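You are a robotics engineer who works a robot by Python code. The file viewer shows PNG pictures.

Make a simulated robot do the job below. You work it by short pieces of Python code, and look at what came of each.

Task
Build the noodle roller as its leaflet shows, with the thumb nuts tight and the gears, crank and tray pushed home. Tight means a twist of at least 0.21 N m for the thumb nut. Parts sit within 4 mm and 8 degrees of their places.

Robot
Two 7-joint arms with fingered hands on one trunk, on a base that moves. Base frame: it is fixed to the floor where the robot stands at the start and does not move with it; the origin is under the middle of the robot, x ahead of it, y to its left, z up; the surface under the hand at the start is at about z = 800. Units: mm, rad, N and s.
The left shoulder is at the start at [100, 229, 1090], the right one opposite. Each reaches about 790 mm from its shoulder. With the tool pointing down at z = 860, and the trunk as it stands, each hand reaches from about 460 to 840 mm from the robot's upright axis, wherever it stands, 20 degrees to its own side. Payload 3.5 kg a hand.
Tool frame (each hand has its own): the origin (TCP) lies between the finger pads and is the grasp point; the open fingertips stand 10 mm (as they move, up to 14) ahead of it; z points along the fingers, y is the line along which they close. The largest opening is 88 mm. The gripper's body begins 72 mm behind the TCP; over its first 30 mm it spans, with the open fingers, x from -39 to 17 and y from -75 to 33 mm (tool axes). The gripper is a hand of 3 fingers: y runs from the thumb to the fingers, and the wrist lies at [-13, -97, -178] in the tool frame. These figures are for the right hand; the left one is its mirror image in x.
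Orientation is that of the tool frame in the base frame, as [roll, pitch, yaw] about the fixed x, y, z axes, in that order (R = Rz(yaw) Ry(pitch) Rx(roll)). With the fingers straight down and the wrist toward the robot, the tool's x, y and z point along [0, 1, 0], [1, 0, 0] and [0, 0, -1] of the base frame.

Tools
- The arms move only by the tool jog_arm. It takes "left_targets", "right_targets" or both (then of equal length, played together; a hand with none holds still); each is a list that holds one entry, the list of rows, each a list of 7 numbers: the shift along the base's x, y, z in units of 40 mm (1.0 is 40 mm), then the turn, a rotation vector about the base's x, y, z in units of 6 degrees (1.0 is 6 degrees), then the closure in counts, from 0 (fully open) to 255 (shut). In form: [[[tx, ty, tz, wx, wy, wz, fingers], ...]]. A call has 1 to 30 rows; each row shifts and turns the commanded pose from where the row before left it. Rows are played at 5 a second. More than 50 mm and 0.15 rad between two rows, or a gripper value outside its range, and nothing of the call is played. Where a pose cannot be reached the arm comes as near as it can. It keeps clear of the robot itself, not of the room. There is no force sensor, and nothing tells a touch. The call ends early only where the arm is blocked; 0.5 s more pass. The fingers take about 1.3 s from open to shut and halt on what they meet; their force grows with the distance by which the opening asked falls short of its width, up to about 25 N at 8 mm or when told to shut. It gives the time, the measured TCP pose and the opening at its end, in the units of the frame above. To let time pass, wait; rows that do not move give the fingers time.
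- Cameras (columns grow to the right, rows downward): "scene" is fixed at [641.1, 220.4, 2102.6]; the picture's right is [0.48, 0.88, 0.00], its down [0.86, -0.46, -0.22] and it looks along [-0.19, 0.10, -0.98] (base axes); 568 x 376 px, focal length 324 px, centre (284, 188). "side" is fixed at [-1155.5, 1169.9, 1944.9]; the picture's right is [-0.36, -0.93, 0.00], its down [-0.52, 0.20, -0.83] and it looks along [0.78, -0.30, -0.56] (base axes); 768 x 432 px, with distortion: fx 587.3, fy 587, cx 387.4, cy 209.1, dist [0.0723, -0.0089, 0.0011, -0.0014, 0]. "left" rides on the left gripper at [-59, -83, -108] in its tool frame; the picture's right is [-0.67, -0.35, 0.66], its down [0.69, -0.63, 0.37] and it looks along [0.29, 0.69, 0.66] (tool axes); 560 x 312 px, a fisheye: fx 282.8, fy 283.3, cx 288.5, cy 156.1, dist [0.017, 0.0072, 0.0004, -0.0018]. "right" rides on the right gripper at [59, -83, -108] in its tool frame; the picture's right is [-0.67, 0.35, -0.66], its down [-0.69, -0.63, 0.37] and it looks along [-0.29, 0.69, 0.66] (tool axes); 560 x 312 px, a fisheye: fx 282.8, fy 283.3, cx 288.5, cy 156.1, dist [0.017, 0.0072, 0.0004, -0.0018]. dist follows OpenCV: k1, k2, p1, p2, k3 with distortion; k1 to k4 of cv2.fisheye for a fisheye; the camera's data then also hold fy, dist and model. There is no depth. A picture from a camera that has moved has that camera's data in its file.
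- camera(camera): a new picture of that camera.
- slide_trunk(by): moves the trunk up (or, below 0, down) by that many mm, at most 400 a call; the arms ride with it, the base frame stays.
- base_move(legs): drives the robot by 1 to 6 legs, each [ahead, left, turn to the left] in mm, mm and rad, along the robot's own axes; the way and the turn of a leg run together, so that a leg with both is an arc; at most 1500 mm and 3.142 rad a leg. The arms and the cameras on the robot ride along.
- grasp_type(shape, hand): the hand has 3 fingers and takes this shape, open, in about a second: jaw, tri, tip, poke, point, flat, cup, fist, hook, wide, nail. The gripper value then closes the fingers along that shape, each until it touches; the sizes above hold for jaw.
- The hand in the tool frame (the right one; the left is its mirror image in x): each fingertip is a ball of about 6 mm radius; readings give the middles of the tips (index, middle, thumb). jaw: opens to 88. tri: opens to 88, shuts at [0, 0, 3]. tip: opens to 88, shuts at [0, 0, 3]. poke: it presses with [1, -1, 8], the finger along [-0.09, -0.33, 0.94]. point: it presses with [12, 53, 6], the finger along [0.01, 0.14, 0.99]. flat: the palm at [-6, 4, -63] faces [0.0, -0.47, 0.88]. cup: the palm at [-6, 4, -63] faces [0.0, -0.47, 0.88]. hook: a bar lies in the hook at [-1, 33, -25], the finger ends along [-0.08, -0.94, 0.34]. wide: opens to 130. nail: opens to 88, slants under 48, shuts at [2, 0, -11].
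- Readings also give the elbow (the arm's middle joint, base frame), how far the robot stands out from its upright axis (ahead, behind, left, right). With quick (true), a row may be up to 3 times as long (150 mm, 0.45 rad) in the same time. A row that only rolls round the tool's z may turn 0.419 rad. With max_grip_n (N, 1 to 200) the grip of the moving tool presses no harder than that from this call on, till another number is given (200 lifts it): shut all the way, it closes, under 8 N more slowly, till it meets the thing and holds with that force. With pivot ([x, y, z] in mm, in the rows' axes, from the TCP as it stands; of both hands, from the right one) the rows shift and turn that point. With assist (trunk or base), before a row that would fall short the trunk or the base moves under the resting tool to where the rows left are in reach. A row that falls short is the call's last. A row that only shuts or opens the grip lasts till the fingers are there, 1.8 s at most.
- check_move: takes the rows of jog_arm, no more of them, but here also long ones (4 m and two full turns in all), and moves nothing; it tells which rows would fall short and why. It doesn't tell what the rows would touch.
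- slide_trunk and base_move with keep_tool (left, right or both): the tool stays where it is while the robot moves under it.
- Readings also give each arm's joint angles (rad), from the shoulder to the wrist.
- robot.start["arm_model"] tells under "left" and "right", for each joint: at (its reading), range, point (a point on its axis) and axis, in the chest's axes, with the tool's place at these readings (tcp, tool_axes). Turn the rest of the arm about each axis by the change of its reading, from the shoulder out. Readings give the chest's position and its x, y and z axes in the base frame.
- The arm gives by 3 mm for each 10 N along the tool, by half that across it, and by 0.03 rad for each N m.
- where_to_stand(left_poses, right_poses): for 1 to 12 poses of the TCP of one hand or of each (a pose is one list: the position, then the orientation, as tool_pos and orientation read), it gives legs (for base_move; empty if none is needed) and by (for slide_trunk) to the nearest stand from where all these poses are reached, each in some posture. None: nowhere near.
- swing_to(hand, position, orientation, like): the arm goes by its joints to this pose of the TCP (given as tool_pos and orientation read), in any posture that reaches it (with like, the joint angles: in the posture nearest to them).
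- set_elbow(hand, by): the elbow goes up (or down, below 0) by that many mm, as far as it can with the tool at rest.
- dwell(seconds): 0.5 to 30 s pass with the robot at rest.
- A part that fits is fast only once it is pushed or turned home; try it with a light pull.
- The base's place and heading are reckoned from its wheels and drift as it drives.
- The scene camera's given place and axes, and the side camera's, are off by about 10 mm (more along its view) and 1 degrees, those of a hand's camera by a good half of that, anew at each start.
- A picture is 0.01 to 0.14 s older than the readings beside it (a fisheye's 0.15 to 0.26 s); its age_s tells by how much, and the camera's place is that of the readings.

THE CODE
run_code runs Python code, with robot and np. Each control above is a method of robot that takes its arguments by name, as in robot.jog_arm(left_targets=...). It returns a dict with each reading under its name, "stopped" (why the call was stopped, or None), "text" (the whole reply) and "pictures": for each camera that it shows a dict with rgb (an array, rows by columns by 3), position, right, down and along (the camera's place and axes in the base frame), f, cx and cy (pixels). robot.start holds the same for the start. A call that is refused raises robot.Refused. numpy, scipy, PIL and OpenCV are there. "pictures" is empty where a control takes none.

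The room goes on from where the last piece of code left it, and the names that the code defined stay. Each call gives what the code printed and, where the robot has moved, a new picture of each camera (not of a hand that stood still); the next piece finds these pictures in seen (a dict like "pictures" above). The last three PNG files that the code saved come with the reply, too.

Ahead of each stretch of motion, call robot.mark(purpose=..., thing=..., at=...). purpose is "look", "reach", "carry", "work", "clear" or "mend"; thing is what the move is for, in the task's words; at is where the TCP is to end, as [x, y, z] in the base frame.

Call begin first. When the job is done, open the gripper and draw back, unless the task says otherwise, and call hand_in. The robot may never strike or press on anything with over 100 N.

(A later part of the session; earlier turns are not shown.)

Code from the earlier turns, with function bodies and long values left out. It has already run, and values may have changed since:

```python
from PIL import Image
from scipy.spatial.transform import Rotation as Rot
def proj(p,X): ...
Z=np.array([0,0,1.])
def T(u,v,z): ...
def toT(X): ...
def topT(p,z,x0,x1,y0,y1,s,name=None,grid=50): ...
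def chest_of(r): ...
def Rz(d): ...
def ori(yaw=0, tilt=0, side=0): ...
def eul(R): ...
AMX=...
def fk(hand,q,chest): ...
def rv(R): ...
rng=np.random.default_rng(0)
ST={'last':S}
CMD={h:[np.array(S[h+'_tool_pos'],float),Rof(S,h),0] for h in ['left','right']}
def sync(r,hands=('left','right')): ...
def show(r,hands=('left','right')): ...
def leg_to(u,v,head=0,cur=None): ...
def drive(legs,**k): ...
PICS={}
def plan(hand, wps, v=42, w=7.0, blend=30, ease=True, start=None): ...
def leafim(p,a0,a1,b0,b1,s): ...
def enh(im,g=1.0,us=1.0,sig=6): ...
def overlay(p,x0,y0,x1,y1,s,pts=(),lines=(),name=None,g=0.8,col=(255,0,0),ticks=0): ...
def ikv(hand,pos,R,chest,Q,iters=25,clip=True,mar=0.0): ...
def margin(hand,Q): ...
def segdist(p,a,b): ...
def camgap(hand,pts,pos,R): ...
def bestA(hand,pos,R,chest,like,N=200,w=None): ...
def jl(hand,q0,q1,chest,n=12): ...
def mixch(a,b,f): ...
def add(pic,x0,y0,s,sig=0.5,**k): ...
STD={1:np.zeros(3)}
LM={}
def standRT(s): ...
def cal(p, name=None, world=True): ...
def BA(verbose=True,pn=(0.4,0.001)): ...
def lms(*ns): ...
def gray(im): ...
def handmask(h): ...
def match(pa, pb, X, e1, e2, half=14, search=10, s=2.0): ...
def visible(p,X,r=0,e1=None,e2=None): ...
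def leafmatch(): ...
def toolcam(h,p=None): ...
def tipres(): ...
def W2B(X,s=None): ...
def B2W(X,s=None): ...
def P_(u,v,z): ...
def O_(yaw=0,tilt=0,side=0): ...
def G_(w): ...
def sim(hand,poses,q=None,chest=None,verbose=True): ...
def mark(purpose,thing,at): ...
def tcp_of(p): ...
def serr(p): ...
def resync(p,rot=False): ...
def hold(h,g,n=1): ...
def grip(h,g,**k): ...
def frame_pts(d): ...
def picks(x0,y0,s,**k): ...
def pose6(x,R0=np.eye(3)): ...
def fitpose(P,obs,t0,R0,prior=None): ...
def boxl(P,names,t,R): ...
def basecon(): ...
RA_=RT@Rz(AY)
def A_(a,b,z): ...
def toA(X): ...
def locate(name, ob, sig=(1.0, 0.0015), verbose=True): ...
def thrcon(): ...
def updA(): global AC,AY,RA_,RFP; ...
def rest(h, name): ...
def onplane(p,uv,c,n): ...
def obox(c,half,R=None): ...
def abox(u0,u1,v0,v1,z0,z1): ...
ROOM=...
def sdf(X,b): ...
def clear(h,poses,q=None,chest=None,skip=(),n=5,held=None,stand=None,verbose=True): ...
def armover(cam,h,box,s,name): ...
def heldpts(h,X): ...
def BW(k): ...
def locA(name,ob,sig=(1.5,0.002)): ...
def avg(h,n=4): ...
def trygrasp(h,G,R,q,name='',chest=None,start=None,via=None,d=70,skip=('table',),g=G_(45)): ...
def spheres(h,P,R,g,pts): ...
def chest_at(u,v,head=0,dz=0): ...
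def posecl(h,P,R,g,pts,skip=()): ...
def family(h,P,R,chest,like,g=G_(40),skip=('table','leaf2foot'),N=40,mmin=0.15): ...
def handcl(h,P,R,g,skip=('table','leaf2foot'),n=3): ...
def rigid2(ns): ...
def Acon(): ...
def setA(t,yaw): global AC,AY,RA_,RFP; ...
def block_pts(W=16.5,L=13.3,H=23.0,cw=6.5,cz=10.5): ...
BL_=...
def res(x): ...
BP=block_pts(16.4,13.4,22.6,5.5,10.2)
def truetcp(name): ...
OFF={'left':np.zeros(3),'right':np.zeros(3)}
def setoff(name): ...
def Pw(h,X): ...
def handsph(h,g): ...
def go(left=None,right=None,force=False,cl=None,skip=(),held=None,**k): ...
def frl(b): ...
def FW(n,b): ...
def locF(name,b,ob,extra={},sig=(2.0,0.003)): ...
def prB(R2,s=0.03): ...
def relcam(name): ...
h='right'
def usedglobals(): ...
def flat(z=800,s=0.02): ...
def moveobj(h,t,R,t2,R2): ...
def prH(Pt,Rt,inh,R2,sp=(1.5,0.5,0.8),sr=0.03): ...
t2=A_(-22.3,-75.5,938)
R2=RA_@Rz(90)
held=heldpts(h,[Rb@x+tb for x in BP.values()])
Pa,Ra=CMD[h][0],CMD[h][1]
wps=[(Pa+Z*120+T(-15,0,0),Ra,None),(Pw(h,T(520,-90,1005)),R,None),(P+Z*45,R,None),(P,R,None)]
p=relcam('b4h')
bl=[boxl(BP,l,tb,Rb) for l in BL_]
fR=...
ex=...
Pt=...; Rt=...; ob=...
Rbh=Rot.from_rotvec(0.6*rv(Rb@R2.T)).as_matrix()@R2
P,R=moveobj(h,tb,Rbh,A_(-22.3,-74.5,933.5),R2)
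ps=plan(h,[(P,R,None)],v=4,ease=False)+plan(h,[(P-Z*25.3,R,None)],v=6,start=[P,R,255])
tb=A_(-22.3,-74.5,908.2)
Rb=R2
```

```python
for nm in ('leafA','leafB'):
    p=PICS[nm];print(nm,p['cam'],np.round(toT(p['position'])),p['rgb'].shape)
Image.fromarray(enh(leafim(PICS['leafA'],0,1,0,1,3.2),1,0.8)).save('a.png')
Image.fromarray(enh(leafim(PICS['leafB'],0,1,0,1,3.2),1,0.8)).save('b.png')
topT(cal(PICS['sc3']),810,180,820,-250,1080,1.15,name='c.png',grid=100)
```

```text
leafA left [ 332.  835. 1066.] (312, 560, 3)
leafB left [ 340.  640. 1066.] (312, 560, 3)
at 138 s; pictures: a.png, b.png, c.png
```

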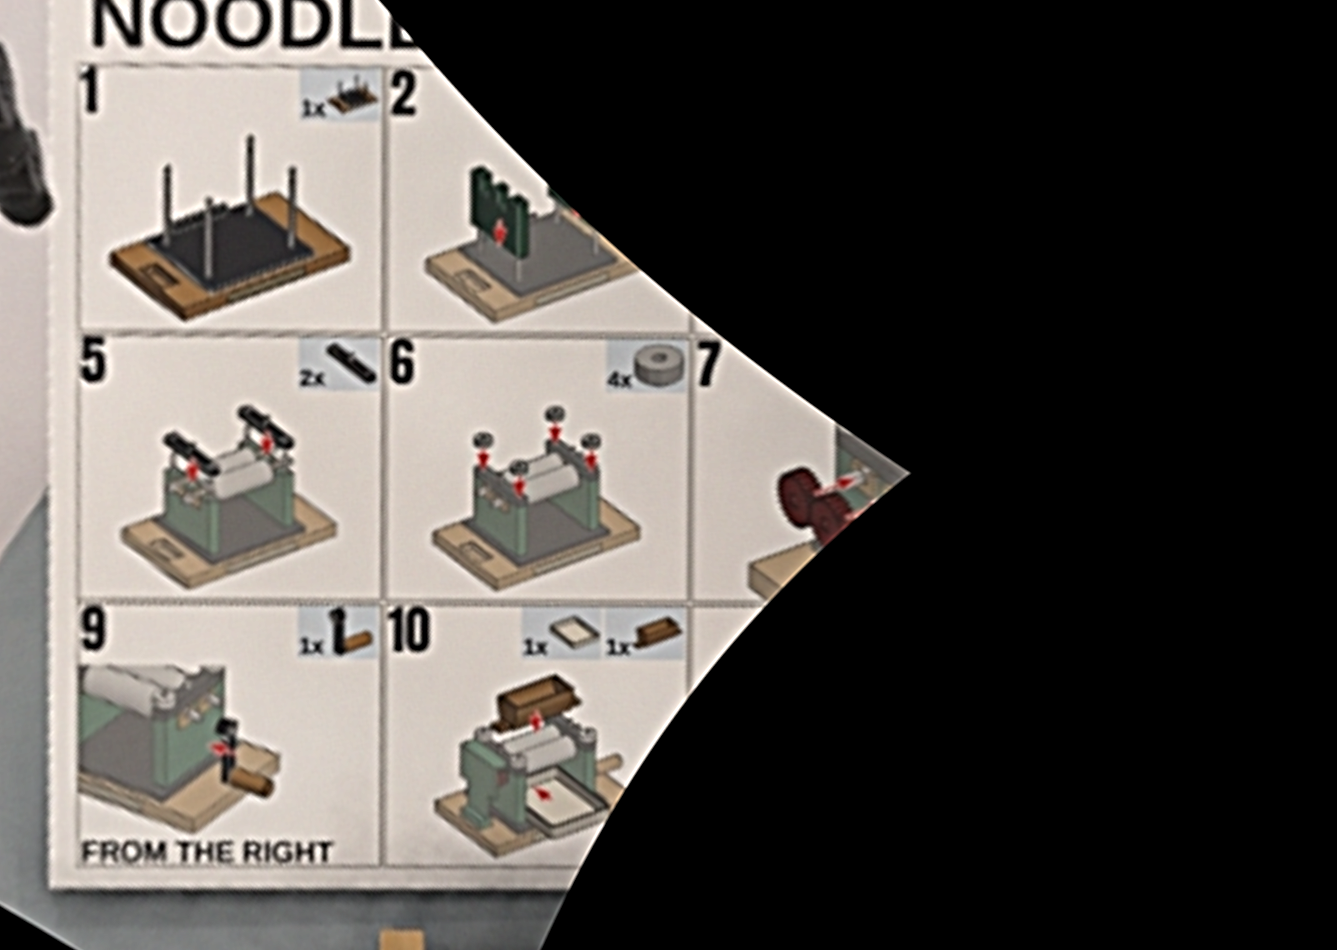

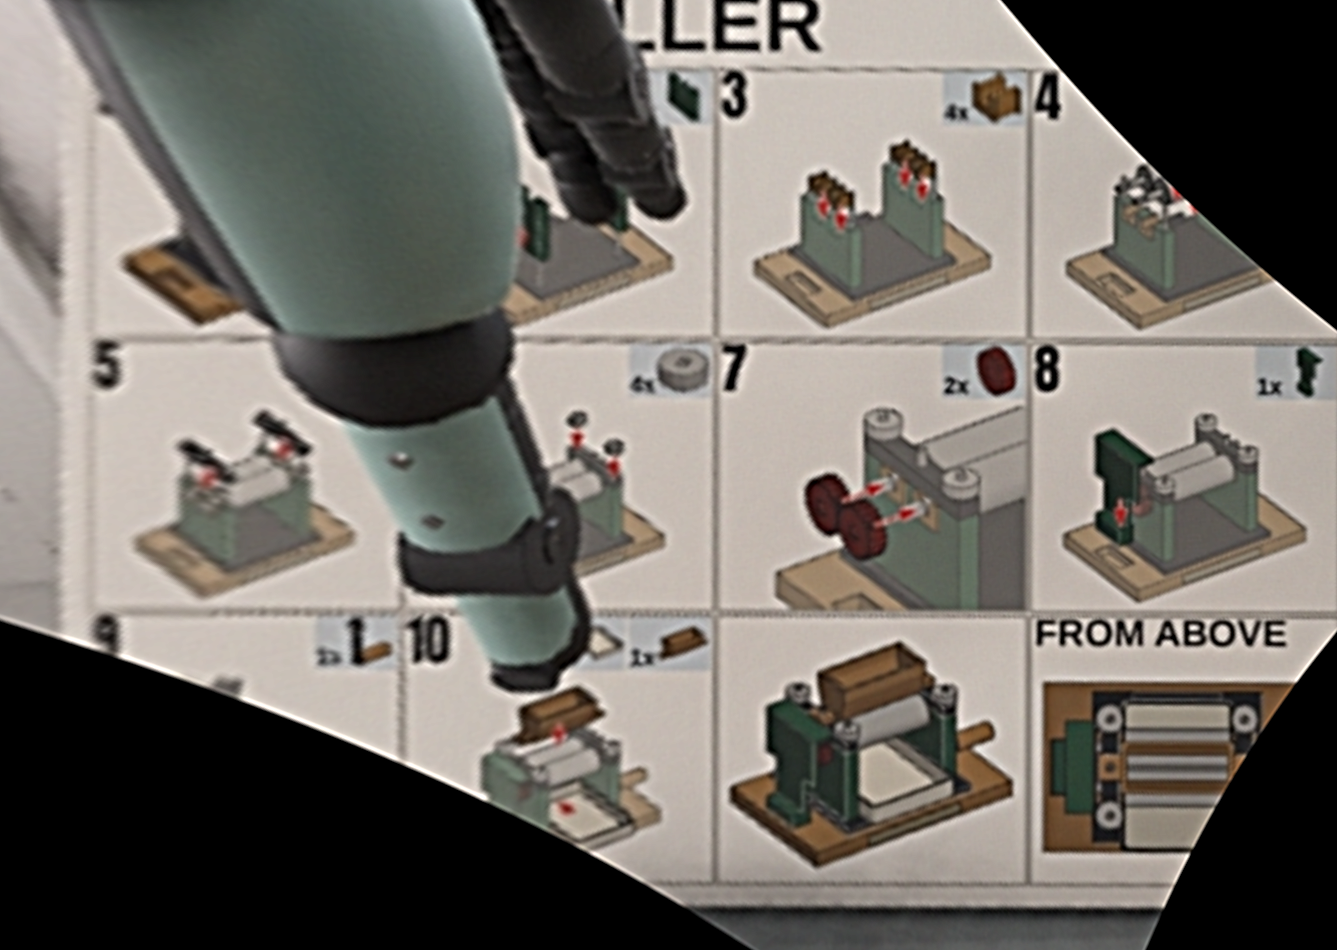

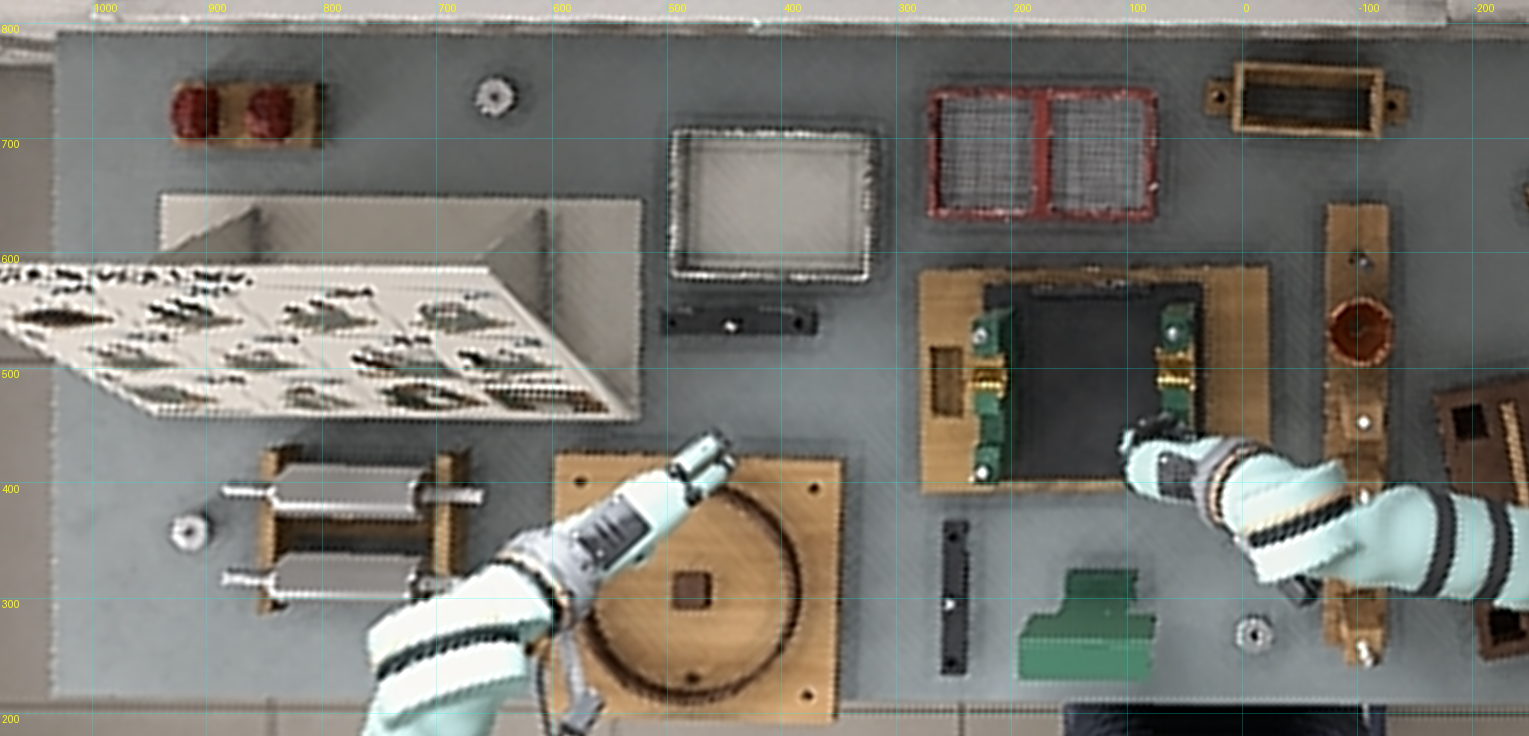

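```python
print(ROOM['mill'][0] is not None, toT(ROOM['mill'][0]), OFF)
hL='left'
ch=chest_of(ST['last']);qL=np.array(ST['last']['left_joint angles'])
def chain(h,segs,q,ch,start,skip=('table',),n=3,stand=None):
    for nm,wps in segs:
        ps=plan(h,wps,start=start);print(nm,end=': ');ok,q2=sim(h,ps,q,ch);clear(h,ps,q,ch,skip=skip,n=n,stand=stand);q=q2;start=list(ps[-1])
    return q,start
g=G_(42)
RB=O_(-13,3,-12)
segs=[('B1',[(P_(330,560,1000),O_(-20,0,-5),g),(P_(262.5,609.5,810)-RB[:,2]*65,RB,g),(P_(262.5,609.5,810),RB,g)]),
('slot',[(P_(262.5,620,900),RB,g),(P_(400,380,1000),O_(-60,3,-12),g),(P_(470,201,995),O_(-89,3,-12),g),(P_(470,201,918),O_(-89,3,-12),g)]),
('roll1',[(P_(470,201,985),O_(-89,3,-12),g),(P_(380,480,1000),O_(-40,0,0),g),(P_(315,760,920),O_(0,0,0),G_(62)),(P_(315,760,849),O_(0,0,0),G_(62))]),
('place1',[(P_(315,760,920),O_(0,0,0),G_(42)),(P_(360,450,1020),O_(0,0,0),G_(42)),(P_(471,126,1010),O_(0,0,0),G_(42)),(P_(471,126,924),O_(0,0,0),G_(42))]),
]
q1,s1=chain(hL,segs,qL,ch,list(CMD[hL]))
for tl in (0,-20,-45):
    Rr=O_(0,tl,0)
    chain(hL,[('roll2 %d'%tl,[(P_(471,126,1000),O_(0,0,0),G_(62)),(P_(360,450,1000),O_(0,tl/2,0),G_(62)),(P_(380,760,920),Rr,G_(62)),(P_(392,760,849),Rr,G_(62))]),
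    ('place2',[(P_(380,760,920),Rr,G_(42)),(P_(360,450,1020),Rr,G_(42)),(P_(516,126,1010),Rr,G_(42)),(P_(516,126,924),Rr,G_(42))])],q1,ch,s1)
```

```text
True [314. 465. 830.] {'left': array([0., 0., 0.]), 'right': array([ 1.3799769 ,  2.47298681, -1.4       ])}
B1: left NOT OK rows 12 min margin -0.62 j5 row 11 err 0.1 camgap 99 max dq 0.24 elbow zmin 1177 end elb [  20.  540. 1177.] q [ 1.31  2.19 -2.07  1.64  3.48 -0.83 -1.44]
  clear: [('mill', (3, 'fing', 11)), ('rollers', (6, 'palm', 11)), ('leaflet', (146, 'fing', 11))]
slot: left NOT OK rows 17 min margin -0.56 j5 row 0 err 0.0 camgap 82 max dq 0.15 elbow zmin 1062 end elb [ 282.  473. 1062.] q [ 1.38  1.18 -0.97  1.6   2.64 -1.57 -0.35]
  clear: [('mill', (5, 'fing', 0)), ('frameL', (11, 'fing', 16)), ('rollers', (23, 'knuck', 0))]
roll1: left NOT OK rows 19 min margin -0.59 j5 row 18 err 0.0 camgap 83 max dq 0.15 elbow zmin 1073 end elb [  81.  552. 1150.] q [ 1.13  1.97 -1.85  1.06  3.45 -0.92 -1.18]
  clear: [('rollers', (-30, 'fing', 18)), ('frameL', (11, 'thumb', 0)), ('rod-5474', (18, 'fing', 2))]
place1: left NOT OK rows 21 min margin -0.94 j2 row 20 err 0.0 camgap 100 max dq 0.20 elbow zmin 1158 end elb [ 177.  153. 1310.] q [-0.15  3.5   0.25  2.04  3.03 -0.03  0.54]
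  clear: [('rollers', (-7, 'fing', 0)), ('rod-5474', (40, 'thumb', 16)), ('frameL', (49, 'fing', 20))]
roll2 0: left NOT OK rows 21 min margin -0.90 j2 row 0 err 0.0 camgap 99 max dq 0.25 elbow zmin 1108 end elb [ 126.  555. 1108.] q [ 0.92  1.77 -1.41  0.81  3.17 -1.   -0.9 ]
  clear: [('rollers', (-30, 'thumb', 20)), ('rod-5474', (32, 'thumb', 3)), ('leaflet', (34, 'fing', 20))]
place2: left NOT OK rows 22 min margin -0.90 j2 row 21 err 0.0 camgap 99 max dq 0.24 elbow zmin 1120 end elb [ 209.  167. 1296.] q [-0.28  3.47  0.25  1.84  2.87 -0.12  0.68]
  clear: [('rollers', (-8, 'fing', 0)), ('rod-5474', (37, 'thumb', 16)), ('rod5474', (43, 'fing', 17))]
roll2 -20: left NOT OK rows 21 min margin -0.90 j2 row 0 err 1.0 camgap 75 max dq 0.34 elbow zmin 1059 end elb [ 218.  522. 1059.] q [ 1.09  1.37 -0.5   0.19  2.03 -1.67 -0.47]
  clear: [('rollers', (-17, 'thumb', 20)), ('leaflet', (25, 'fing', 20)), ('rod-5474', (33, 'thumb', 3))]
place2: left NOT OK rows 22 min margin -0.78 j2 row 21 err 0.1 camgap 75 max dq 0.34 elbow zmin 1066 end elb [ 249.  205. 1273.] q [-0.46  3.35  0.34  1.5   3.2  -0.75  0.56]
  clear: [('rollers', (-12, 'fing', 0)), ('rod5474', (38, 'fing', 17)), ('leaflet', (41, 'fing', 0))]
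roll2 -45: left NOT OK rows 21 min margin -1.04 j5 row 20 err 83.9 camgap 70 max dq 0.63 elbow zmin 1087 end elb [ 214.  500. 1087.] q [-1.57  2.51 -0.06  0.27  3.9  -1.7  -0.52]
  clear: [('rollers', (-18, 'fing', 19)), ('leaflet', (14, 'fing', 20)), ('rod-5474', (34, 'thumb', 3))]
place2: left NOT OK rows 22 min margin -1.21 j5 row 18 err 80.7 camgap 69 max dq 0.45 elbow zmin 1095 end elb [ 295.  166. 1186.] q [-0.76  3.58 -0.02  0.88  4.04 -1.65  0.55]
  clear: [('rollers', (-21, 'fing', 0)), ('leaflet', (30, 'fing', 0)), ('rod5474', (30, 'fing', 17))]
at 138 s; pictures: none, as the robot has not moved
```

```python
print(np.round(AMX['left']['rng'],2).tolist())
def starts(h,P,R,ch,like,N=150,k=14,sd=0.6):
    Q=np.array(like)+rng.normal(0,sd,(N,7));Q,e,pts=ikv(h,P,R,ch,Q,25)
    ok=(e<0.5)&(margin(h,Q)[0]>0.05)&(np.sign(Q[:,4])==np.sign(like[4]))&(np.sign(Q[:,5])==np.sign(like[5]))&(Q[:,3]>0)
    Q=Q[ok];out=[]
    for q in Q:
        if all(np.abs(q-o).max()>0.2 for o in out): out.append(q)
    return np.array(out[:k])
def trackN(h,Q,poses,ch,start):
    p0,R0=start[0],start[1];M=np.full(len(Q),9.);E=np.zeros(len(Q));CG=np.full(len(Q),999.);EZ=np.full(len(Q),9999.);JM=np.zeros((len(Q),2),int)
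    for i,(P,R,g) in enumerate(poses):
        Q,e,pts=ikv(h,P,R,ch,Q,6,False)
        m,j=margin(h,Q);b=m<M;JM[b,0]=j[b];JM[b,1]=i;M=np.minimum(M,m);E=np.maximum(E,e);CG=np.minimum(CG,camgap(h,pts,P,R));EZ=np.minimum(EZ,pts[:,3,2])
    return Q,M,E,CG,EZ,JM
def best(h,wps,ch,like,verbose=True,tag=''):
    s=list(wps[0]);Q0=starts(h,s[0],s[1],ch,like)
    if not len(Q0): print(tag,'no start');return -9,None
    ps=plan(h,wps[1:],start=s);Q,M,E,CG,EZ,JM=trackN(h,Q0,ps,ch,s)
    sc=np.minimum.reduce([M,(CG-50)/50,(EZ-950)/100,1-E]);i=sc.argmax()
    if verbose: print(tag,'score %.2f marg %.2f j%d@%d/%d err %.0f cg %.0f ez %.0f'%(sc[i],M[i],*JM[i],len(ps),E[i],CG[i],EZ[i]),'nok',(sc>0.1).sum(),'/',len(sc),Q0[i].round(1))
    return sc[i],Q0[i]
g=G_(42);RB=ori(-13,3,-12)
seqB=[(T(262.5,609.5,810),RB,g),(T(262.5,620,900),RB,g),(T(400,380,1000),ori(-60,3,-12),g),(T(470,201,995),ori(-89,3,-12),g),(T(470,201,918),ori(-89,3,-12),g)]
def seqR(u0,u1,tl,sd=0): 
    R=ori(0,tl,sd);return [(T(u0,760,849),R,g),(T(u0-5,760,930),R,g),(T(380,450,1020),R,g),(T(u1,126,1010),R,g),(T(u1,126,924),R,g)]
like=np.array([1.2,1.3,-1.0,1.6,2.0,-1.3,0])
import time as _t;t_=_t.time()
for v in (130,260,380):
  for dz in (0,125):
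    ch=chest_at(-40,v,0,dz);print('--- v',v,'dz',dz)
    best(hL,seqB,ch,like,tag='B1')
    best(hL,seqR(315,471,0),ch,like,tag='R1')
    best(hL,seqR(315,471,45),ch,like,tag='R1+45')
    best(hL,seqR(392,516,0),ch,like,tag='R2')
    best(hL,seqR(392,516,-45),ch,like,tag='R2-45')
print(_t.time()-t_)
```

```text
[[-1.15, 2.97], [-0.4, 2.57], [-2.57, 2.57], [0.03, 2.51], [-2.86, 2.86], [-2.86, 2.86], [-3.0, 3.0]]
--- v 130 dz 0
B1 score 0.02 marg 0.02 j5@2/17 err 0 cg 93 ez 1064 nok 0 / 9 [ 1.6  2.4 -2.2  2.1  2.8 -0.5 -1. ]
R1 score 0.12 marg 0.12 j4@10/21 err 0 cg 102 ez 1070 nok 2 / 11 [ 1.8  2.3 -2.1  1.7  2.4 -0.6 -0.5]
R1+45 score -0.59 marg -0.59 j2@20/21 err 0 cg 102 ez 930 nok 0 / 5 [-0.5  0.8  0.8  1.7  2.5 -0.7 -1.1]
R2 score 0.15 marg 0.15 j4@10/22 err 0 cg 102 ez 1031 nok 4 / 13 [ 1.3  2.  -1.7  1.5  2.7 -0.6 -0.6]
R2-45 score 0.06 marg 0.06 j5@10/22 err 0 cg 82 ez 1100 nok 0 / 11 [ 1.3  1.5 -1.4  0.8  2.4 -1.8  0.2]
--- v 130 dz 125
B1 score 0.50 marg 0.50 j4@5/17 err 0 cg 82 ez 1057 nok 3 / 8 [-0.5  0.9  0.3  1.8  1.8 -1.  -0.3]
R1 score 0.17 marg 0.17 j4@10/21 err 0 cg 93 ez 1005 nok 2 / 8 [-0.1  0.8  0.7  1.4  1.5 -1.4 -0.2]
R1+45 score -0.08 marg -0.04 j4@11/21 err 0 cg 102 ez 942 nok 0 / 5 [-0.3  0.7  0.5  1.3  2.7 -0.8 -1.5]
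R2 score 0.18 marg 0.18 j4@10/22 err 0 cg 84 ez 985 nok 5 / 10 [ 0.3  0.7  0.7  1.2  1.3 -1.6 -0.2]
R2-45 no start
--- v 260 dz 0
B1 score -0.60 marg -0.60 j2@16/17 err 0 cg 95 ez 1100 nok 0 / 1 [-1.1  1.4  0.7  2.5  1.3 -0.5  0.6]
R1 score -0.02 marg -0.02 j4@6/21 err 0 cg 102 ez 1056 nok 0 / 12 [ 1.3  2.3 -1.7  2.2  1.7 -0.3  0.3]
R1+45 score -0.89 marg -0.40 j4@8/21 err 0 cg 102 ez 861 nok 0 / 13 [-0.5  0.5  0.8  2.2  1.8 -0.6 -0.7]
R2 score 0.05 marg 0.05 j4@9/22 err 0 cg 102 ez 1046 nok 0 / 14 [ 1.   2.1 -1.3  2.   1.7 -0.4  0.4]
R2-45 score -34.63 marg 0.04 j5@9/22 err 36 cg 98 ez 1086 nok 0 / 10 [ 1.1  1.6 -1.   1.5  2.3 -1.8  0.7]
--- v 260 dz 125
B1 score 0.17 marg 0.17 j4@3/17 err 0 cg 88 ez 1041 nok 3 / 8 [-0.5  0.9  0.1  2.2  1.3 -0.9  0.2]
R1 score 0.06 marg 0.06 j4@8/21 err 0 cg 97 ez 958 nok 0 / 14 [-0.1  0.6  0.6  1.9  1.3 -1.6  0.2]
R1+45 score -0.19 marg -0.10 j4@9/21 err 0 cg 102 ez 931 nok 0 / 7 [-0.4  0.4  0.5  1.8  2.2 -0.5 -1.3]
R2 score 0.10 marg 0.10 j4@9/22 err 0 cg 101 ez 989 nok 0 / 12 [ 0.   0.8  0.3  1.7  1.3 -1.4  0.3]
R2-45 score -53.38 marg -0.53 j5@19/22 err 54 cg 102 ez 1168 nok 0 / 12 [ 1.6  1.1 -2.5  1.1  2.8 -1.   0. ]
--- v 380 dz 0
B1 no start
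R1 no start
R1+45 no start
R2 score -5.10 marg -0.04 j2@19/22 err 6 cg 102 ez 1093 nok 0 / 14 [ 1.2  2.  -1.3  2.3  1.1 -0.7  1.3]
R2-45 score -112.62 marg -0.83 j5@21/22 err 114 cg 102 ez 1126 nok 0 / 11 [ 1.7  1.6 -1.7  1.8  2.3 -1.6  1. ]
--- v 380 dz 125
B1 score -0.05 marg -0.05 j4@2/17 err 0 cg 87 ez 984 nok 0 / 10 [-0.3  0.7 -0.2  2.3  0.8 -1.1  0.7]
R1 score -3.95 marg -0.16 j2@19/21 err 5 cg 102 ez 1156 nok 0 / 10 [ 1.   1.7 -1.7  2.3  0.3 -0.7  1.9]
R1+45 score -0.60 marg -0.30 j2@18/21 err 0 cg 102 ez 890 nok 0 / 4 [-0.5  0.5  0.1  2.1  2.8 -0.  -2.3]
R2 score -38.94 marg -0.20 j2@21/22 err 40 cg 102 ez 1153 nok 0 / 10 [ 1.1  1.6 -1.7  2.1  0.6 -0.7  1.7]
R2-45 score -117.04 marg 0.11 j2@21/22 err 118 cg 100 ez 1057 nok 0 / 12 [ 0.6  0.9 -0.4  1.4  1.8 -2.2  1.1]
4.890248775482178
at 138 s; pictures: none, as the robot has not moved
```

```python
def seqR(u0,u1,tl,sd=0): 
    R=ori(0,tl,sd);return [(T(u0,760,849),R,g),(T(u0,755,930),R,g),(T(430,600,980),R,g),(T(465,430,1010),R,g),(T(u1,126,1010),R,g),(T(u1,126,924),R,g)]
seqC1=[(T(300,251,810),ori(-90),g),(T(310,251,900),ori(-90),g),(T(400,230,1000),ori(-90),g),(T(492,201,1000),ori(-90),g),(T(492,201,940),ori(-90),g)]
seqC2=[(T(539,439,810),ori(0),g),(T(535,430,900),ori(0),g),(T(500,250,1010),ori(-60),g),(T(494,52,1000),ori(-90),g),(T(494,52,940),ori(-90),g)]
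res_=[]
for v in (22,80,130,190):
  for dz in (0,80,160):
   for hd in (0,):
    ch=chest_at(-40,v,hd,dz)
    s=[best(hL,q_,ch,like,False)[0] for q_ in (seqB,seqR(315,471,0),seqR(315,471,-15),seqR(392,516,-30),seqR(315,516,-30),seqC1,seqC2)]
    print(v,dz,hd,np.round(s,2))
```

```text
no start
22 0 0 [-0.16  0.05  0.51 -9.    0.41  0.17  0.58]
 no start
 no start
22 80 0 [ 0.31  0.38  0.59 -9.   -9.    0.31  0.75]
 no start
 no start
 no start
22 160 0 [ 0.39  0.5  -9.   -9.   -9.    0.51  0.81]
80 0 0 [-0.    0.27  0.34  0.42  0.38  0.1   0.61]
80 80 0 [0.41 0.37 0.59 0.48 0.65 0.26 0.71]
 no start
80 160 0 [ 0.56  0.5   0.69 -9.    0.68  0.46  0.78]
130 0 0 [0.04 0.22 0.35 0.43 0.42 0.08 0.56]
130 80 0 [0.44 0.37 0.58 0.67 0.65 0.24 0.67]
130 160 0 [0.57 0.49 0.69 0.57 0.64 0.46 0.68]
190 0 0 [0.02 0.15 0.29 0.43 0.43 0.11 0.54]
190 80 0 [0.27 0.36 0.48 0.62 0.63 0.28 0.65]
190 160 0 [0.42 0.48 0.65 0.29 0.29 0.49 0.49]
at 138 s; pictures: none, as the robot has not moved
```

```python
h='right';g=G_(46)
Pa,Ra=CMD[h][0],CMD[h][1]
park=P_(480,-215,985)
ps=plan(h,[(Pa+Z*65,Ra,g),(P_(475,-90,1000),O_(82,0,0),g),(park,O_(72,0,0),g)],start=[Pa,Ra,g]);ok,q=sim(h,ps);o=clear(h,ps)
if ok and o[0][1][0]>8:
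    mark('clear','brass block',park)
    grip(h,g)
    r=go(right=plan(h,[(Pa+Z*65,Ra,g),(P_(475,-90,1000),O_(82,0,0),g),(park,O_(72,0,0),g)]))
    mark('reach','brass block',T(262.5,609.5,810))
    r=robot.slide_trunk(by=120);ST['last']=r;sync(r);show(r)
    lg=leg_to(-40,130,0);print(lg)
    r=drive([lg]);ST['stand']=3;STD[3]=np.zeros(3)
```

```text
right ok rows 10 min margin 0.39 j5 row 9 err 0.0 camgap 92 max dq 0.10 elbow zmin 1059 end elb [ 227. -466. 1107.] q [ 1.39  1.44 -0.86  1.77  2.47 -1.43 -0.2 ]
  clear: [('frameR', (11, 'thumb', 0)), ('rod-54-74', (25, 'fing', 2)), ('postpins', (36, 'fing', 6)), ('posts', (59, 'fing', 7)), ('rod54-74', (61, 'fing', 2))]
t 139.1 stopped None base [-45.6, 7.7, 0.326] chest [0.7, 25.8, 1070.5]
right T [469.3  55.3 921.7] err [-0.5  0.7 -0.6] rot err [-0.05  0.05  0.09] w 46.0 elb [ 353. -310. 1050.] q [ 1.55  0.74 -1.03  1.64  2.11 -1.26 -0.07]
[[5.0, 29.7, 3.4], [-10.4, 29.3, 3.1], [-0.1, -30.1, 1.8]]
right ok rows 10 min margin 0.39 j5 row 9 err 0.0 camgap 92 max dq 0.10 elbow zmin 1059 end elb [ 227. -466. 1107.] q [ 1.39  1.44 -0.86  1.77  2.47 -1.43 -0.19]
  clear: [('frameR', (11, 'thumb', 0)), ('rod-54-74', (25, 'fing', 2)), ('postpins', (36, 'fing', 6)), ('posts', (59, 'fing', 7))]
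t 142.2 stopped None base [-45.6, 7.7, 0.326] chest [1.2, 24.1, 1070.6]
right T [ 481.6 -213.3  983.2] err [ 1.5  1.6 -1.8] rot err [ 0.1   0.03 -0.07] w 46.1 elb [ 224. -468. 1105.] q [ 1.4   1.44 -0.86  1.78  2.47 -1.43 -0.19]
t 144.2 stopped None base [-45.6, 7.7, 0.326] chest [-41.7, 9.4, 1198.2]
left T [ 447.6  386.7 1169.7] err [0. 0. 0.] rot err [0. 0. 0.] w 43.5 elb [ 130.  539. 1237.] q [ 1.    1.52 -0.46  1.63  2.39 -1.63  0.13]
right T [ 482.3 -214.8 1102.2] err [0. 0. 0.] rot err [0. 0. 0.] w 46.1 elb [ 219. -440. 1205.] q [ 1.2   1.19 -0.74  1.55  2.39 -1.61 -0.17]
[0.7037175504919039, 108.08666354468868, 0.00037657012293962344]
t 145.9 stopped None base [-73.7, 111.9, 0.325] chest [-76.3, 115.4, 1198.4]
left T [ 448.2  498.7 1168.6] err [0. 0. 0.] rot err [0. 0. 0.] w 43.5 elb [ 132.  649. 1241.] q [ 1.    1.53 -0.46  1.63  2.39 -1.63  0.13]
right T [ 481.9 -102.9 1105.1] err [0. 0. 0.] rot err [0. 0. 0.] w 46.1 elb [ 218. -332. 1205.] q [ 1.21  1.19 -0.74  1.56  2.39 -1.61 -0.17]
at 146 s; pictures: scene, right, left, side
```

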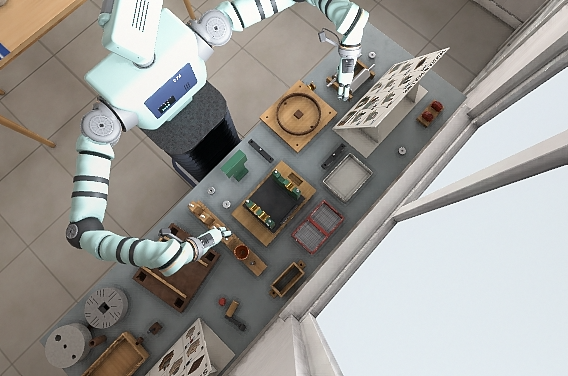

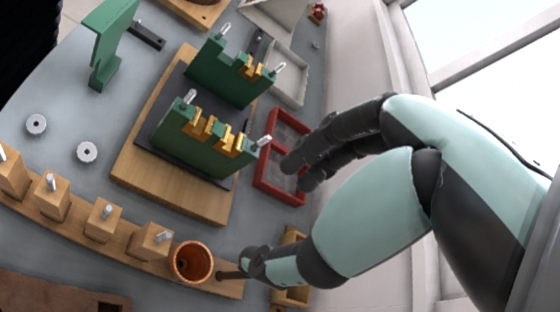

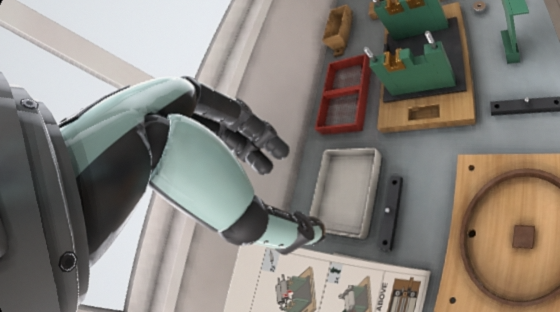

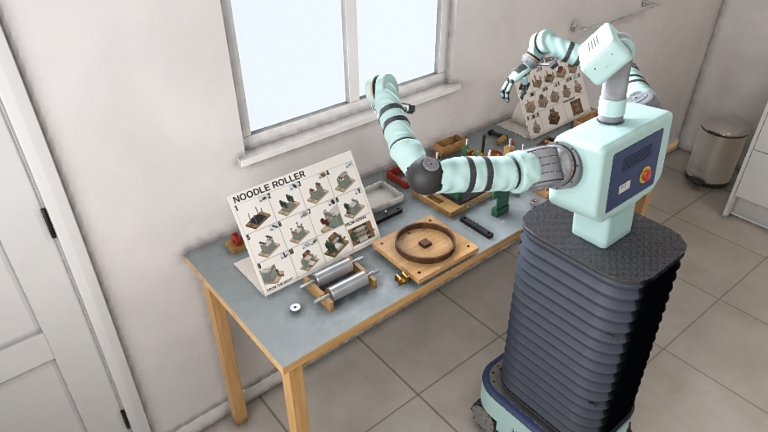

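```python
STD[3]=STD[2].copy()
rest('left','s3L');rest('right','s3R')
for nm in ('s3L','s3R'): print(nm)
def showlm(name,x0,y0,x1,y1,s,out,lines=()):
    p=cal(name);pts={}
    for k,X in LM.items():
        if k.startswith('_'): continue
        uv=proj(p,X)[0]
        if x0<uv[0]<x1 and y0<uv[1]<y1 and (X-p['position'])@p['along']>0: pts[k]=X
    overlay(p,x0,y0,x1,y1,s,pts,lines,name=out)
showlm('s3L',300,0,560,312,4,'o1.png')
showlm('s3R',10,0,330,240,4,'o2.png')
print(sorted(LM.keys()))
```

```text
left settled [ 449.   498.  1169.5] err [ 0.6 -0.6  0.9] [-0.05  0.    0.  ]
right settled [ 482.9 -102.8 1104. ] err [ 1.1  0.3 -1.1] [ 0.07 -0.05 -0.12]
s3L
s3R
['ApBL', 'ApBR', 'ApFL', 'ApFR', 'ArBL', 'ArBR', 'ArFL', 'ArFR', 'AwBR', 'AwFR', '_L121_185', '_L121_217', '_L121_249', '_L121_25', '_L121_57', '_L121_89', '_L153_121', '_L153_153', '_L153_217', '_L153_249', '_L153_25', '_L153_57', '_L153_89', '_L185_121', '_L185_185', '_L185_217', '_L185_249', '_L185_25', '_L185_281', '_L185_57', '_L185_89', '_L217_185', '_L217_217', '_L217_249', '_L217_25', '_L217_281', '_L217_89', '_L249_121', '_L249_153', '_L249_217', '_L249_249', '_L249_281', '_L249_57', '_L249_89', '_L25_121', '_L25_25', '_L281_121', '_L281_153', '_L281_185', '_L281_217', '_L281_249', '_L281_25', '_L281_281', '_L281_57', '_L313_185', '_L313_217', '_L313_249', '_L313_281', '_L313_89', '_L345_249', '_L345_25', '_L345_281', '_L345_89', '_L377_121', '_L377_25', '_L409_185', '_L409_25', '_L57_153', '_L57_89', '_L89_121', '_L89_217', '_L89_25', '_L89_57', '_L89_89', 'bBL', 'bBR', 'bFL', 'bFR', 'c1B', 'c1F', 'c2L', 'c2P', 'c2R', 'eBL', 'eFL', 'f1L', 'f1R', 'f1bL', 'f1bR', 'f1tBR', 'f1tFL', 'f1tFR', 'f2L', 'f2R', 'hL', 'hR', 'kBL', 'kBR', 'kFL', 'kFR', 'lBL', 'lBR', 'lTL', 'lTR', 'lfoot', 'm0BL', 'm0cBL', 'mBR',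 'mIn', 'mcBR', 'n1', 'n2', 'nB', 'nL', 'pBL', 'pFL', 'pin', 'post1', 'rBL', 'rBR', 'rFL', 'rFR', 'rkBL', 'rkBR', 'svBL', 'svBR', 'tBL', 'tBR', 'tFL', 'tFR', 'wBL', 'wBR', 'wFL', 'wFR']
at 146 s; pictures: o1.png, o2.png
```

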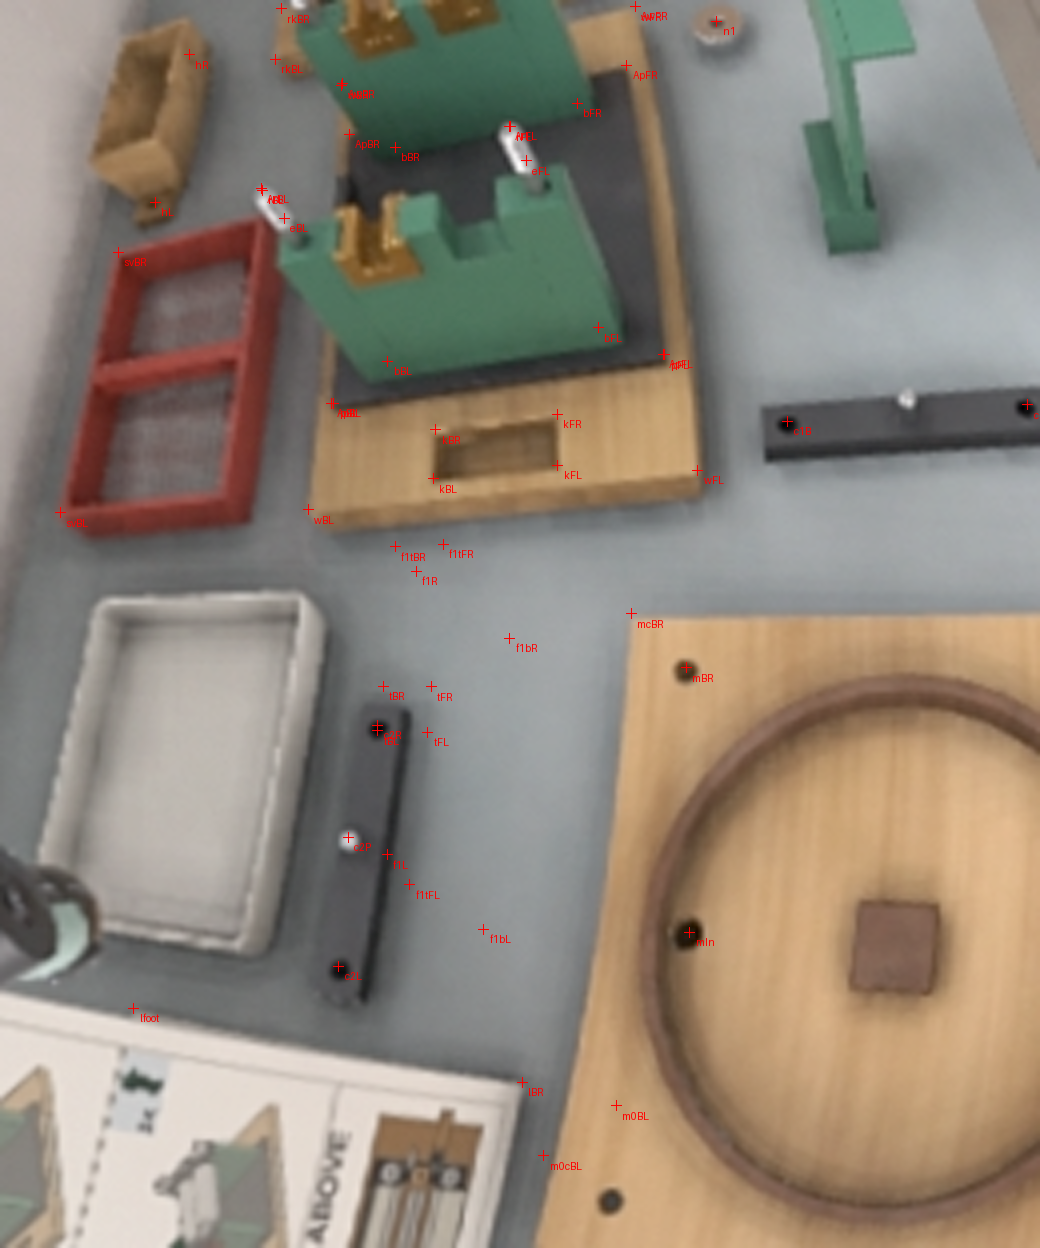

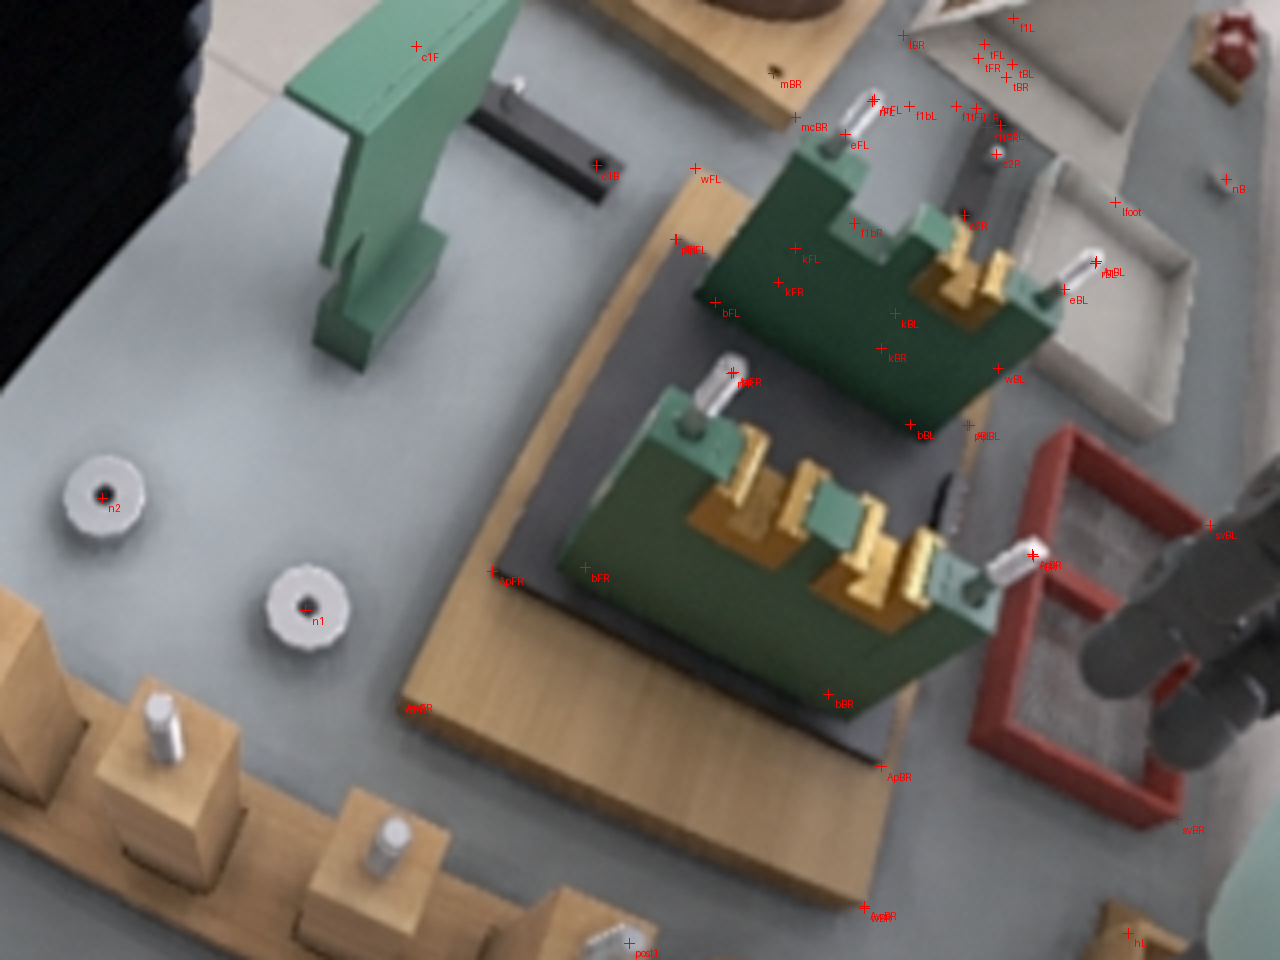

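```python
h='left';ch=chest_of(ST['last']);qL=np.array(ST['last']['left_joint angles'])
g=G_(44);RB=O_(-13,3,-6);Rs_=O_(-89,3,-6)
segs=[('B1',[(P_(330,580,1010),O_(-25,0,-3),g),(P_(262.5,609.5,810)-RB[:,2]*70,RB,g),(P_(262.5,609.5,810),RB,g)]),
('slot',[(P_(262.5,615,900),RB,g),(P_(420,400,1000),O_(-60,3,-6),g),(P_(470,201,995),Rs_,g),(P_(470,201,918),Rs_,g)]),
('roll1',[(P_(470,201,985),Rs_,g),(P_(440,480,1000),O_(-40,-5,0),g),(P_(315,760,920),O_(0,-15,0),G_(62)),(P_(315,760,849),O_(0,-15,0),G_(62))]),
('place1',[(P_(315,760,920),O_(0,-15,0),G_(42)),(P_(450,450,1020),O_(0,-15,0),G_(42)),(P_(471,126,1010),O_(0,-15,0),G_(42)),(P_(471,126,924),O_(0,-15,0),G_(42))]),
('roll2',[(P_(471,126,1000),O_(0,-15,0),G_(62)),(P_(450,450,1000),O_(0,-20,0),G_(62)),(P_(392,760,920),O_(0,-30,0),G_(62)),(P_(392,760,849),O_(0,-30,0),G_(62))]),
('place2',[(P_(392,760,920),O_(0,-30,0),G_(42)),(P_(450,450,1020),O_(0,-30,0),G_(42)),(P_(516,126,1010),O_(0,-30,0),G_(42)),(P_(516,126,924),O_(0,-30,0),G_(42))])]
q1,s1=chain(h,segs,qL,ch,list(CMD[h]))
```

```text
B1: left NOT OK rows 12 min margin -1.85 j5 row 11 err 0.1 camgap 96 max dq 0.63 elbow zmin 1237 end elb [  78.  664. 1254.] q [ 1.3   1.74 -2.43  1.86  4.71 -0.46 -2.85]
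  clear: [('mill', (0, 'fing', 11)), ('rollers', (14, 'palm', 11)), ('leaflet', (146, 'fing', 11))]
slot: left NOT OK rows 17 min margin -1.69 j5 row 0 err 0.0 camgap 96 max dq 0.68 elbow zmin 1129 end elb [ 286.  496. 1129.] q [ 1.22  0.74 -1.16  1.34  2.28 -1.21 -0.56]
  clear: [('mill', (2, 'fing', 0)), ('frameL', (12, 'fing', 16)), ('rod-5474', (27, 'fing', 13))]
roll1: left ok rows 19 min margin 0.40 j5 row 18 err 0.0 camgap 96 max dq 0.13 elbow zmin 1142 end elb [  71.  669. 1227.] q [ 0.71  1.71 -1.43  1.34  2.47 -0.57 -0.45]
  clear: [('rollers', (-39, 'fing', 18)), ('frameL', (13, 'thumb', 0)), ('rod-5474', (23, 'fing', 2))]
place1: left ok rows 21 min margin 0.41 j5 row 0 err 0.0 camgap 102 max dq 0.24 elbow zmin 1176 end elb [ 322.  402. 1176.] q [ 1.5   0.49 -1.43  1.49  1.56 -1.55  1.85]
  clear: [('rollers', (-16, 'fing', 0)), ('rod-5474', (44, 'thumb', 16)), ('frameL', (48, 'fing', 20))]
roll2: left ok rows 20 min margin 0.61 j5 row 17 err 0.0 camgap 99 max dq 0.19 elbow zmin 1149 end elb [ 168.  630. 1149.] q [ 0.88  1.28 -1.19  0.7   2.24 -1.28 -0.12]
  clear: [('rollers', (-11, 'thumb', 19)), ('leaflet', (20, 'fing', 19)), ('rod-5474', (35, 'thumb', 3))]
place2: left ok rows 21 min margin 0.61 j5 row 1 err 0.0 camgap 99 max dq 0.17 elbow zmin 1164 end elb [ 322.  340. 1176.] q [ 1.55  0.3  -1.41  0.89  1.94 -1.57  1.38]
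  clear: [('rollers', (-11, 'fing', 0)), ('rod5474', (28, 'fing', 16)), ('leaflet', (33, 'fing', 0))]
at 146 s; pictures: none, as the robot has not moved
```

```python
Pg=P_(262.5,609.5,810)
for side in (-10,-6,0):
  for tl in (3,):
    RB=O_(-13,tl,side)
    Q0=starts(h,Pg,RB,ch,like,N=300,k=30)
    print(side,tl)
    for q in Q0[np.argsort(Q0[:,2])]:
        pts=fk(h,q,ch)[2];print('  ',q.round(2),margin(h,q[None])[0].round(2),toT(pts[3]).round(0))
```

```text
-10 3
   [-0.47  1.57 -0.28  1.79  2.66 -0.23 -1.1 ] [0.2] [ -28.  675. 1187.]
   [-0.51  1.51 -0.2   1.79  2.42 -0.27 -0.88] [0.44] [ -39.  674. 1177.]
   [-0.55  1.35 -0.03  1.79  2.04 -0.44 -0.53] [0.61] [ -66.  665. 1143.]
   [-0.51  1.07  0.19  1.79  1.81 -0.78 -0.32] [0.64] [ -98.  636. 1078.]
   [-0.45  0.87  0.32  1.79  1.73 -1.03 -0.26] [0.7] [-105.  606. 1031.]
   [-0.33  0.61  0.52  1.8   1.66 -1.39 -0.21] [0.71] [-93. 555. 971.]
   [-0.23  0.46  0.65  1.81  1.63 -1.62 -0.2 ] [0.71] [-72. 521. 941.]
   [-0.14  0.34  0.78  1.81  1.61 -1.82 -0.19] [0.7] [-45. 491. 920.]
   [-0.02  0.23  0.92  1.82  1.59 -2.02 -0.18] [0.63] [-13. 463. 906.]
   [ 0.17  0.11  1.14  1.82  1.56 -2.3  -0.18] [0.51] [ 42. 429. 900.]
   [ 0.43  0.03  1.44  1.83  1.52 -2.63 -0.19] [0.23] [114. 400. 913.]
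   [ 0.61  0.02  1.64  1.83  1.46 -2.81 -0.24] [0.05] [160. 391. 934.]
   [ 0.93  0.11  2.    1.82  1.03 -2.81 -0.64] [0.06] [235. 395. 991.]
-6 3
   [-0.47  1.6  -0.32  1.84  2.61 -0.11 -1.13] [0.25] [ -23.  676. 1197.]
   [-0.5   1.57 -0.26  1.84  2.32 -0.13 -0.85] [0.54] [ -30.  675. 1190.]
   [-0.55  1.48 -0.14  1.84  1.98 -0.23 -0.52] [0.6] [ -47.  672. 1173.]
   [-0.57  1.31  0.02  1.83  1.76 -0.44 -0.33] [0.58] [ -77.  661. 1135.]
   [-0.53  1.06  0.2   1.84  1.66 -0.75 -0.25] [0.62] [-103.  633. 1077.]
   [-0.47  0.85  0.33  1.84  1.62 -1.01 -0.23] [0.67] [-111.  601. 1028.]
   [-0.39  0.67  0.46  1.85  1.59 -1.25 -0.22] [0.67] [-105.  567.  986.]
   [-0.25  0.44  0.64  1.86  1.55 -1.58 -0.22] [0.66] [-77. 515. 939.]
   [-0.09  0.25  0.83  1.86  1.53 -1.87 -0.23] [0.65] [-34. 469. 910.]
   [ 0.22  0.04  1.2   1.88  1.48 -2.32 -0.26] [0.45] [ 57. 410. 899.]
   [ 0.42 -0.01  1.43  1.88  1.43 -2.53 -0.31] [0.33] [110. 390. 911.]
   [ 0.67 -0.01  1.7   1.88  1.31 -2.72 -0.43] [0.15] [173. 379. 940.]
0 3
   [-0.48  1.63 -0.33  1.91  0.11 -0.07  1.3 ] [0.6] [ -20.  676. 1203.]
   [-0.49  1.62 -0.31  1.91  0.31 -0.07  1.09] [0.6] [ -23.  676. 1201.]
   [-0.53  1.58 -0.25  1.91  0.8  -0.1   0.59] [0.61] [ -32.  675. 1193.]
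   [-0.57  1.5  -0.15  1.91  1.16 -0.17  0.21] [0.59] [ -47.  673. 1179.]
   [-0.59  1.38 -0.03  1.9   1.34 -0.32  0.01] [0.56] [ -69.  666. 1152.]
   [-0.58  1.18  0.11  1.9   1.42 -0.54 -0.1 ] [0.57] [ -96.  648. 1109.]
   [-0.51  0.91  0.27  1.91  1.45 -0.87 -0.17] [0.6] [-117.  610. 1045.]
   [-0.44  0.71  0.4   1.91  1.45 -1.11 -0.21] [0.6] [-116.  573.  999.]
   [-0.34  0.5   0.54  1.92  1.44 -1.38 -0.24] [0.59] [-99. 529. 955.]
   [-0.2   0.31  0.71  1.93  1.43 -1.65 -0.28] [0.59] [-66. 482. 920.]
   [-0.01  0.12  0.94  1.94  1.41 -1.95 -0.33] [0.52] [-11. 432. 898.]
   [ 0.24 -0.02  1.22  1.95  1.36 -2.24 -0.4 ] [0.38] [ 59. 391. 898.]
   [ 0.6  -0.08  1.62  1.95  1.23 -2.52 -0.58] [0.33] [153. 363. 929.]
   [ 0.79 -0.05  1.83  1.95  1.08 -2.57 -0.74] [0.29] [198. 362. 958.]
at 146 s; pictures: none, as the robot has not moved
```

```python
def evalpath(h,ps,q,ch):
    Q,M,E,CG,EZ,JM=trackN(h,np.array([q]),ps,ch,[None,None]);return min(M[0],(CG[0]-50)/50,(EZ[0]-950)/100,1-E[0]),Q[0]
RB=O_(-13,3,-8);g=G_(44)
out=[]
for i in range(140):
    u,v,z=rng.uniform(260,430),rng.uniform(520,680),rng.uniform(920,1100);y,t_,s_=rng.uniform(-60,-5),rng.uniform(-20,15),rng.uniform(-25,10)
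    ps=plan(h,[(P_(u,v,z),O_(y,t_,s_),g),(Pg-RB[:,2]*70,RB,g),(Pg,RB,g)])
    sc,q=evalpath(h,ps,qL,ch);out.append((round(sc,2),len(ps),np.round([u,v,z,y,t_,s_]),q.round(2)))
for o in sorted(out,key=lambda a:-a[0])[:10]: print(o)
```

```text
(np.float64(0.33), 13, array([419., 546., 948., -40.,  -3.,   0.]), array([-0.54,  1.48, -0.15,  1.81,  2.16, -0.26, -0.66]))
(np.float64(0.33), 14, array([427., 626., 942., -12.,   1., -15.]), array([-0.53,  1.5 , -0.17,  1.81,  2.22, -0.24, -0.72]))
(np.float64(0.32), 12, array([331., 545., 938., -18.,  11.,   1.]), array([ 0.39,  1.79, -1.39,  1.85,  1.05,  0.3 ,  0.39]))
(np.float64(0.32), 14, array([427., 652., 927., -25.,  12., -18.]), array([-0.53,  1.49, -0.16,  1.81,  2.19, -0.25, -0.69]))
(np.float64(0.32), 12, array([ 411.,  553., 1023.,  -32.,    6.,   -3.]), array([-0.55,  1.41, -0.07,  1.81,  2.01, -0.34, -0.52]))
(np.float64(0.31), 13, array([386., 612., 935., -32.,   3., -16.]), array([-0.52,  1.52, -0.2 ,  1.81,  2.3 , -0.22, -0.8 ]))
(np.float64(0.31), 15, array([429., 680., 973., -48.,  13.,   5.]), array([-0.54,  1.48, -0.15,  1.81,  2.15, -0.27, -0.66]))
(np.float64(0.31), 14, array([337., 605., 931., -36.,  14.,   2.]), array([-0.55,  1.44, -0.11,  1.81,  2.07, -0.3 , -0.58]))
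(np.float64(0.31), 13, array([380., 564., 933., -28.,   7.,  -7.]), array([-0.53,  1.49, -0.16,  1.81,  2.2 , -0.25, -0.7 ]))
(np.float64(0.3), 12, array([377., 576., 949., -33.,   9., -16.]), array([-0.52,  1.51, -0.18,  1.81,  2.25, -0.23, -0.75]))
at 146 s; pictures: none, as the robot has not moved
```

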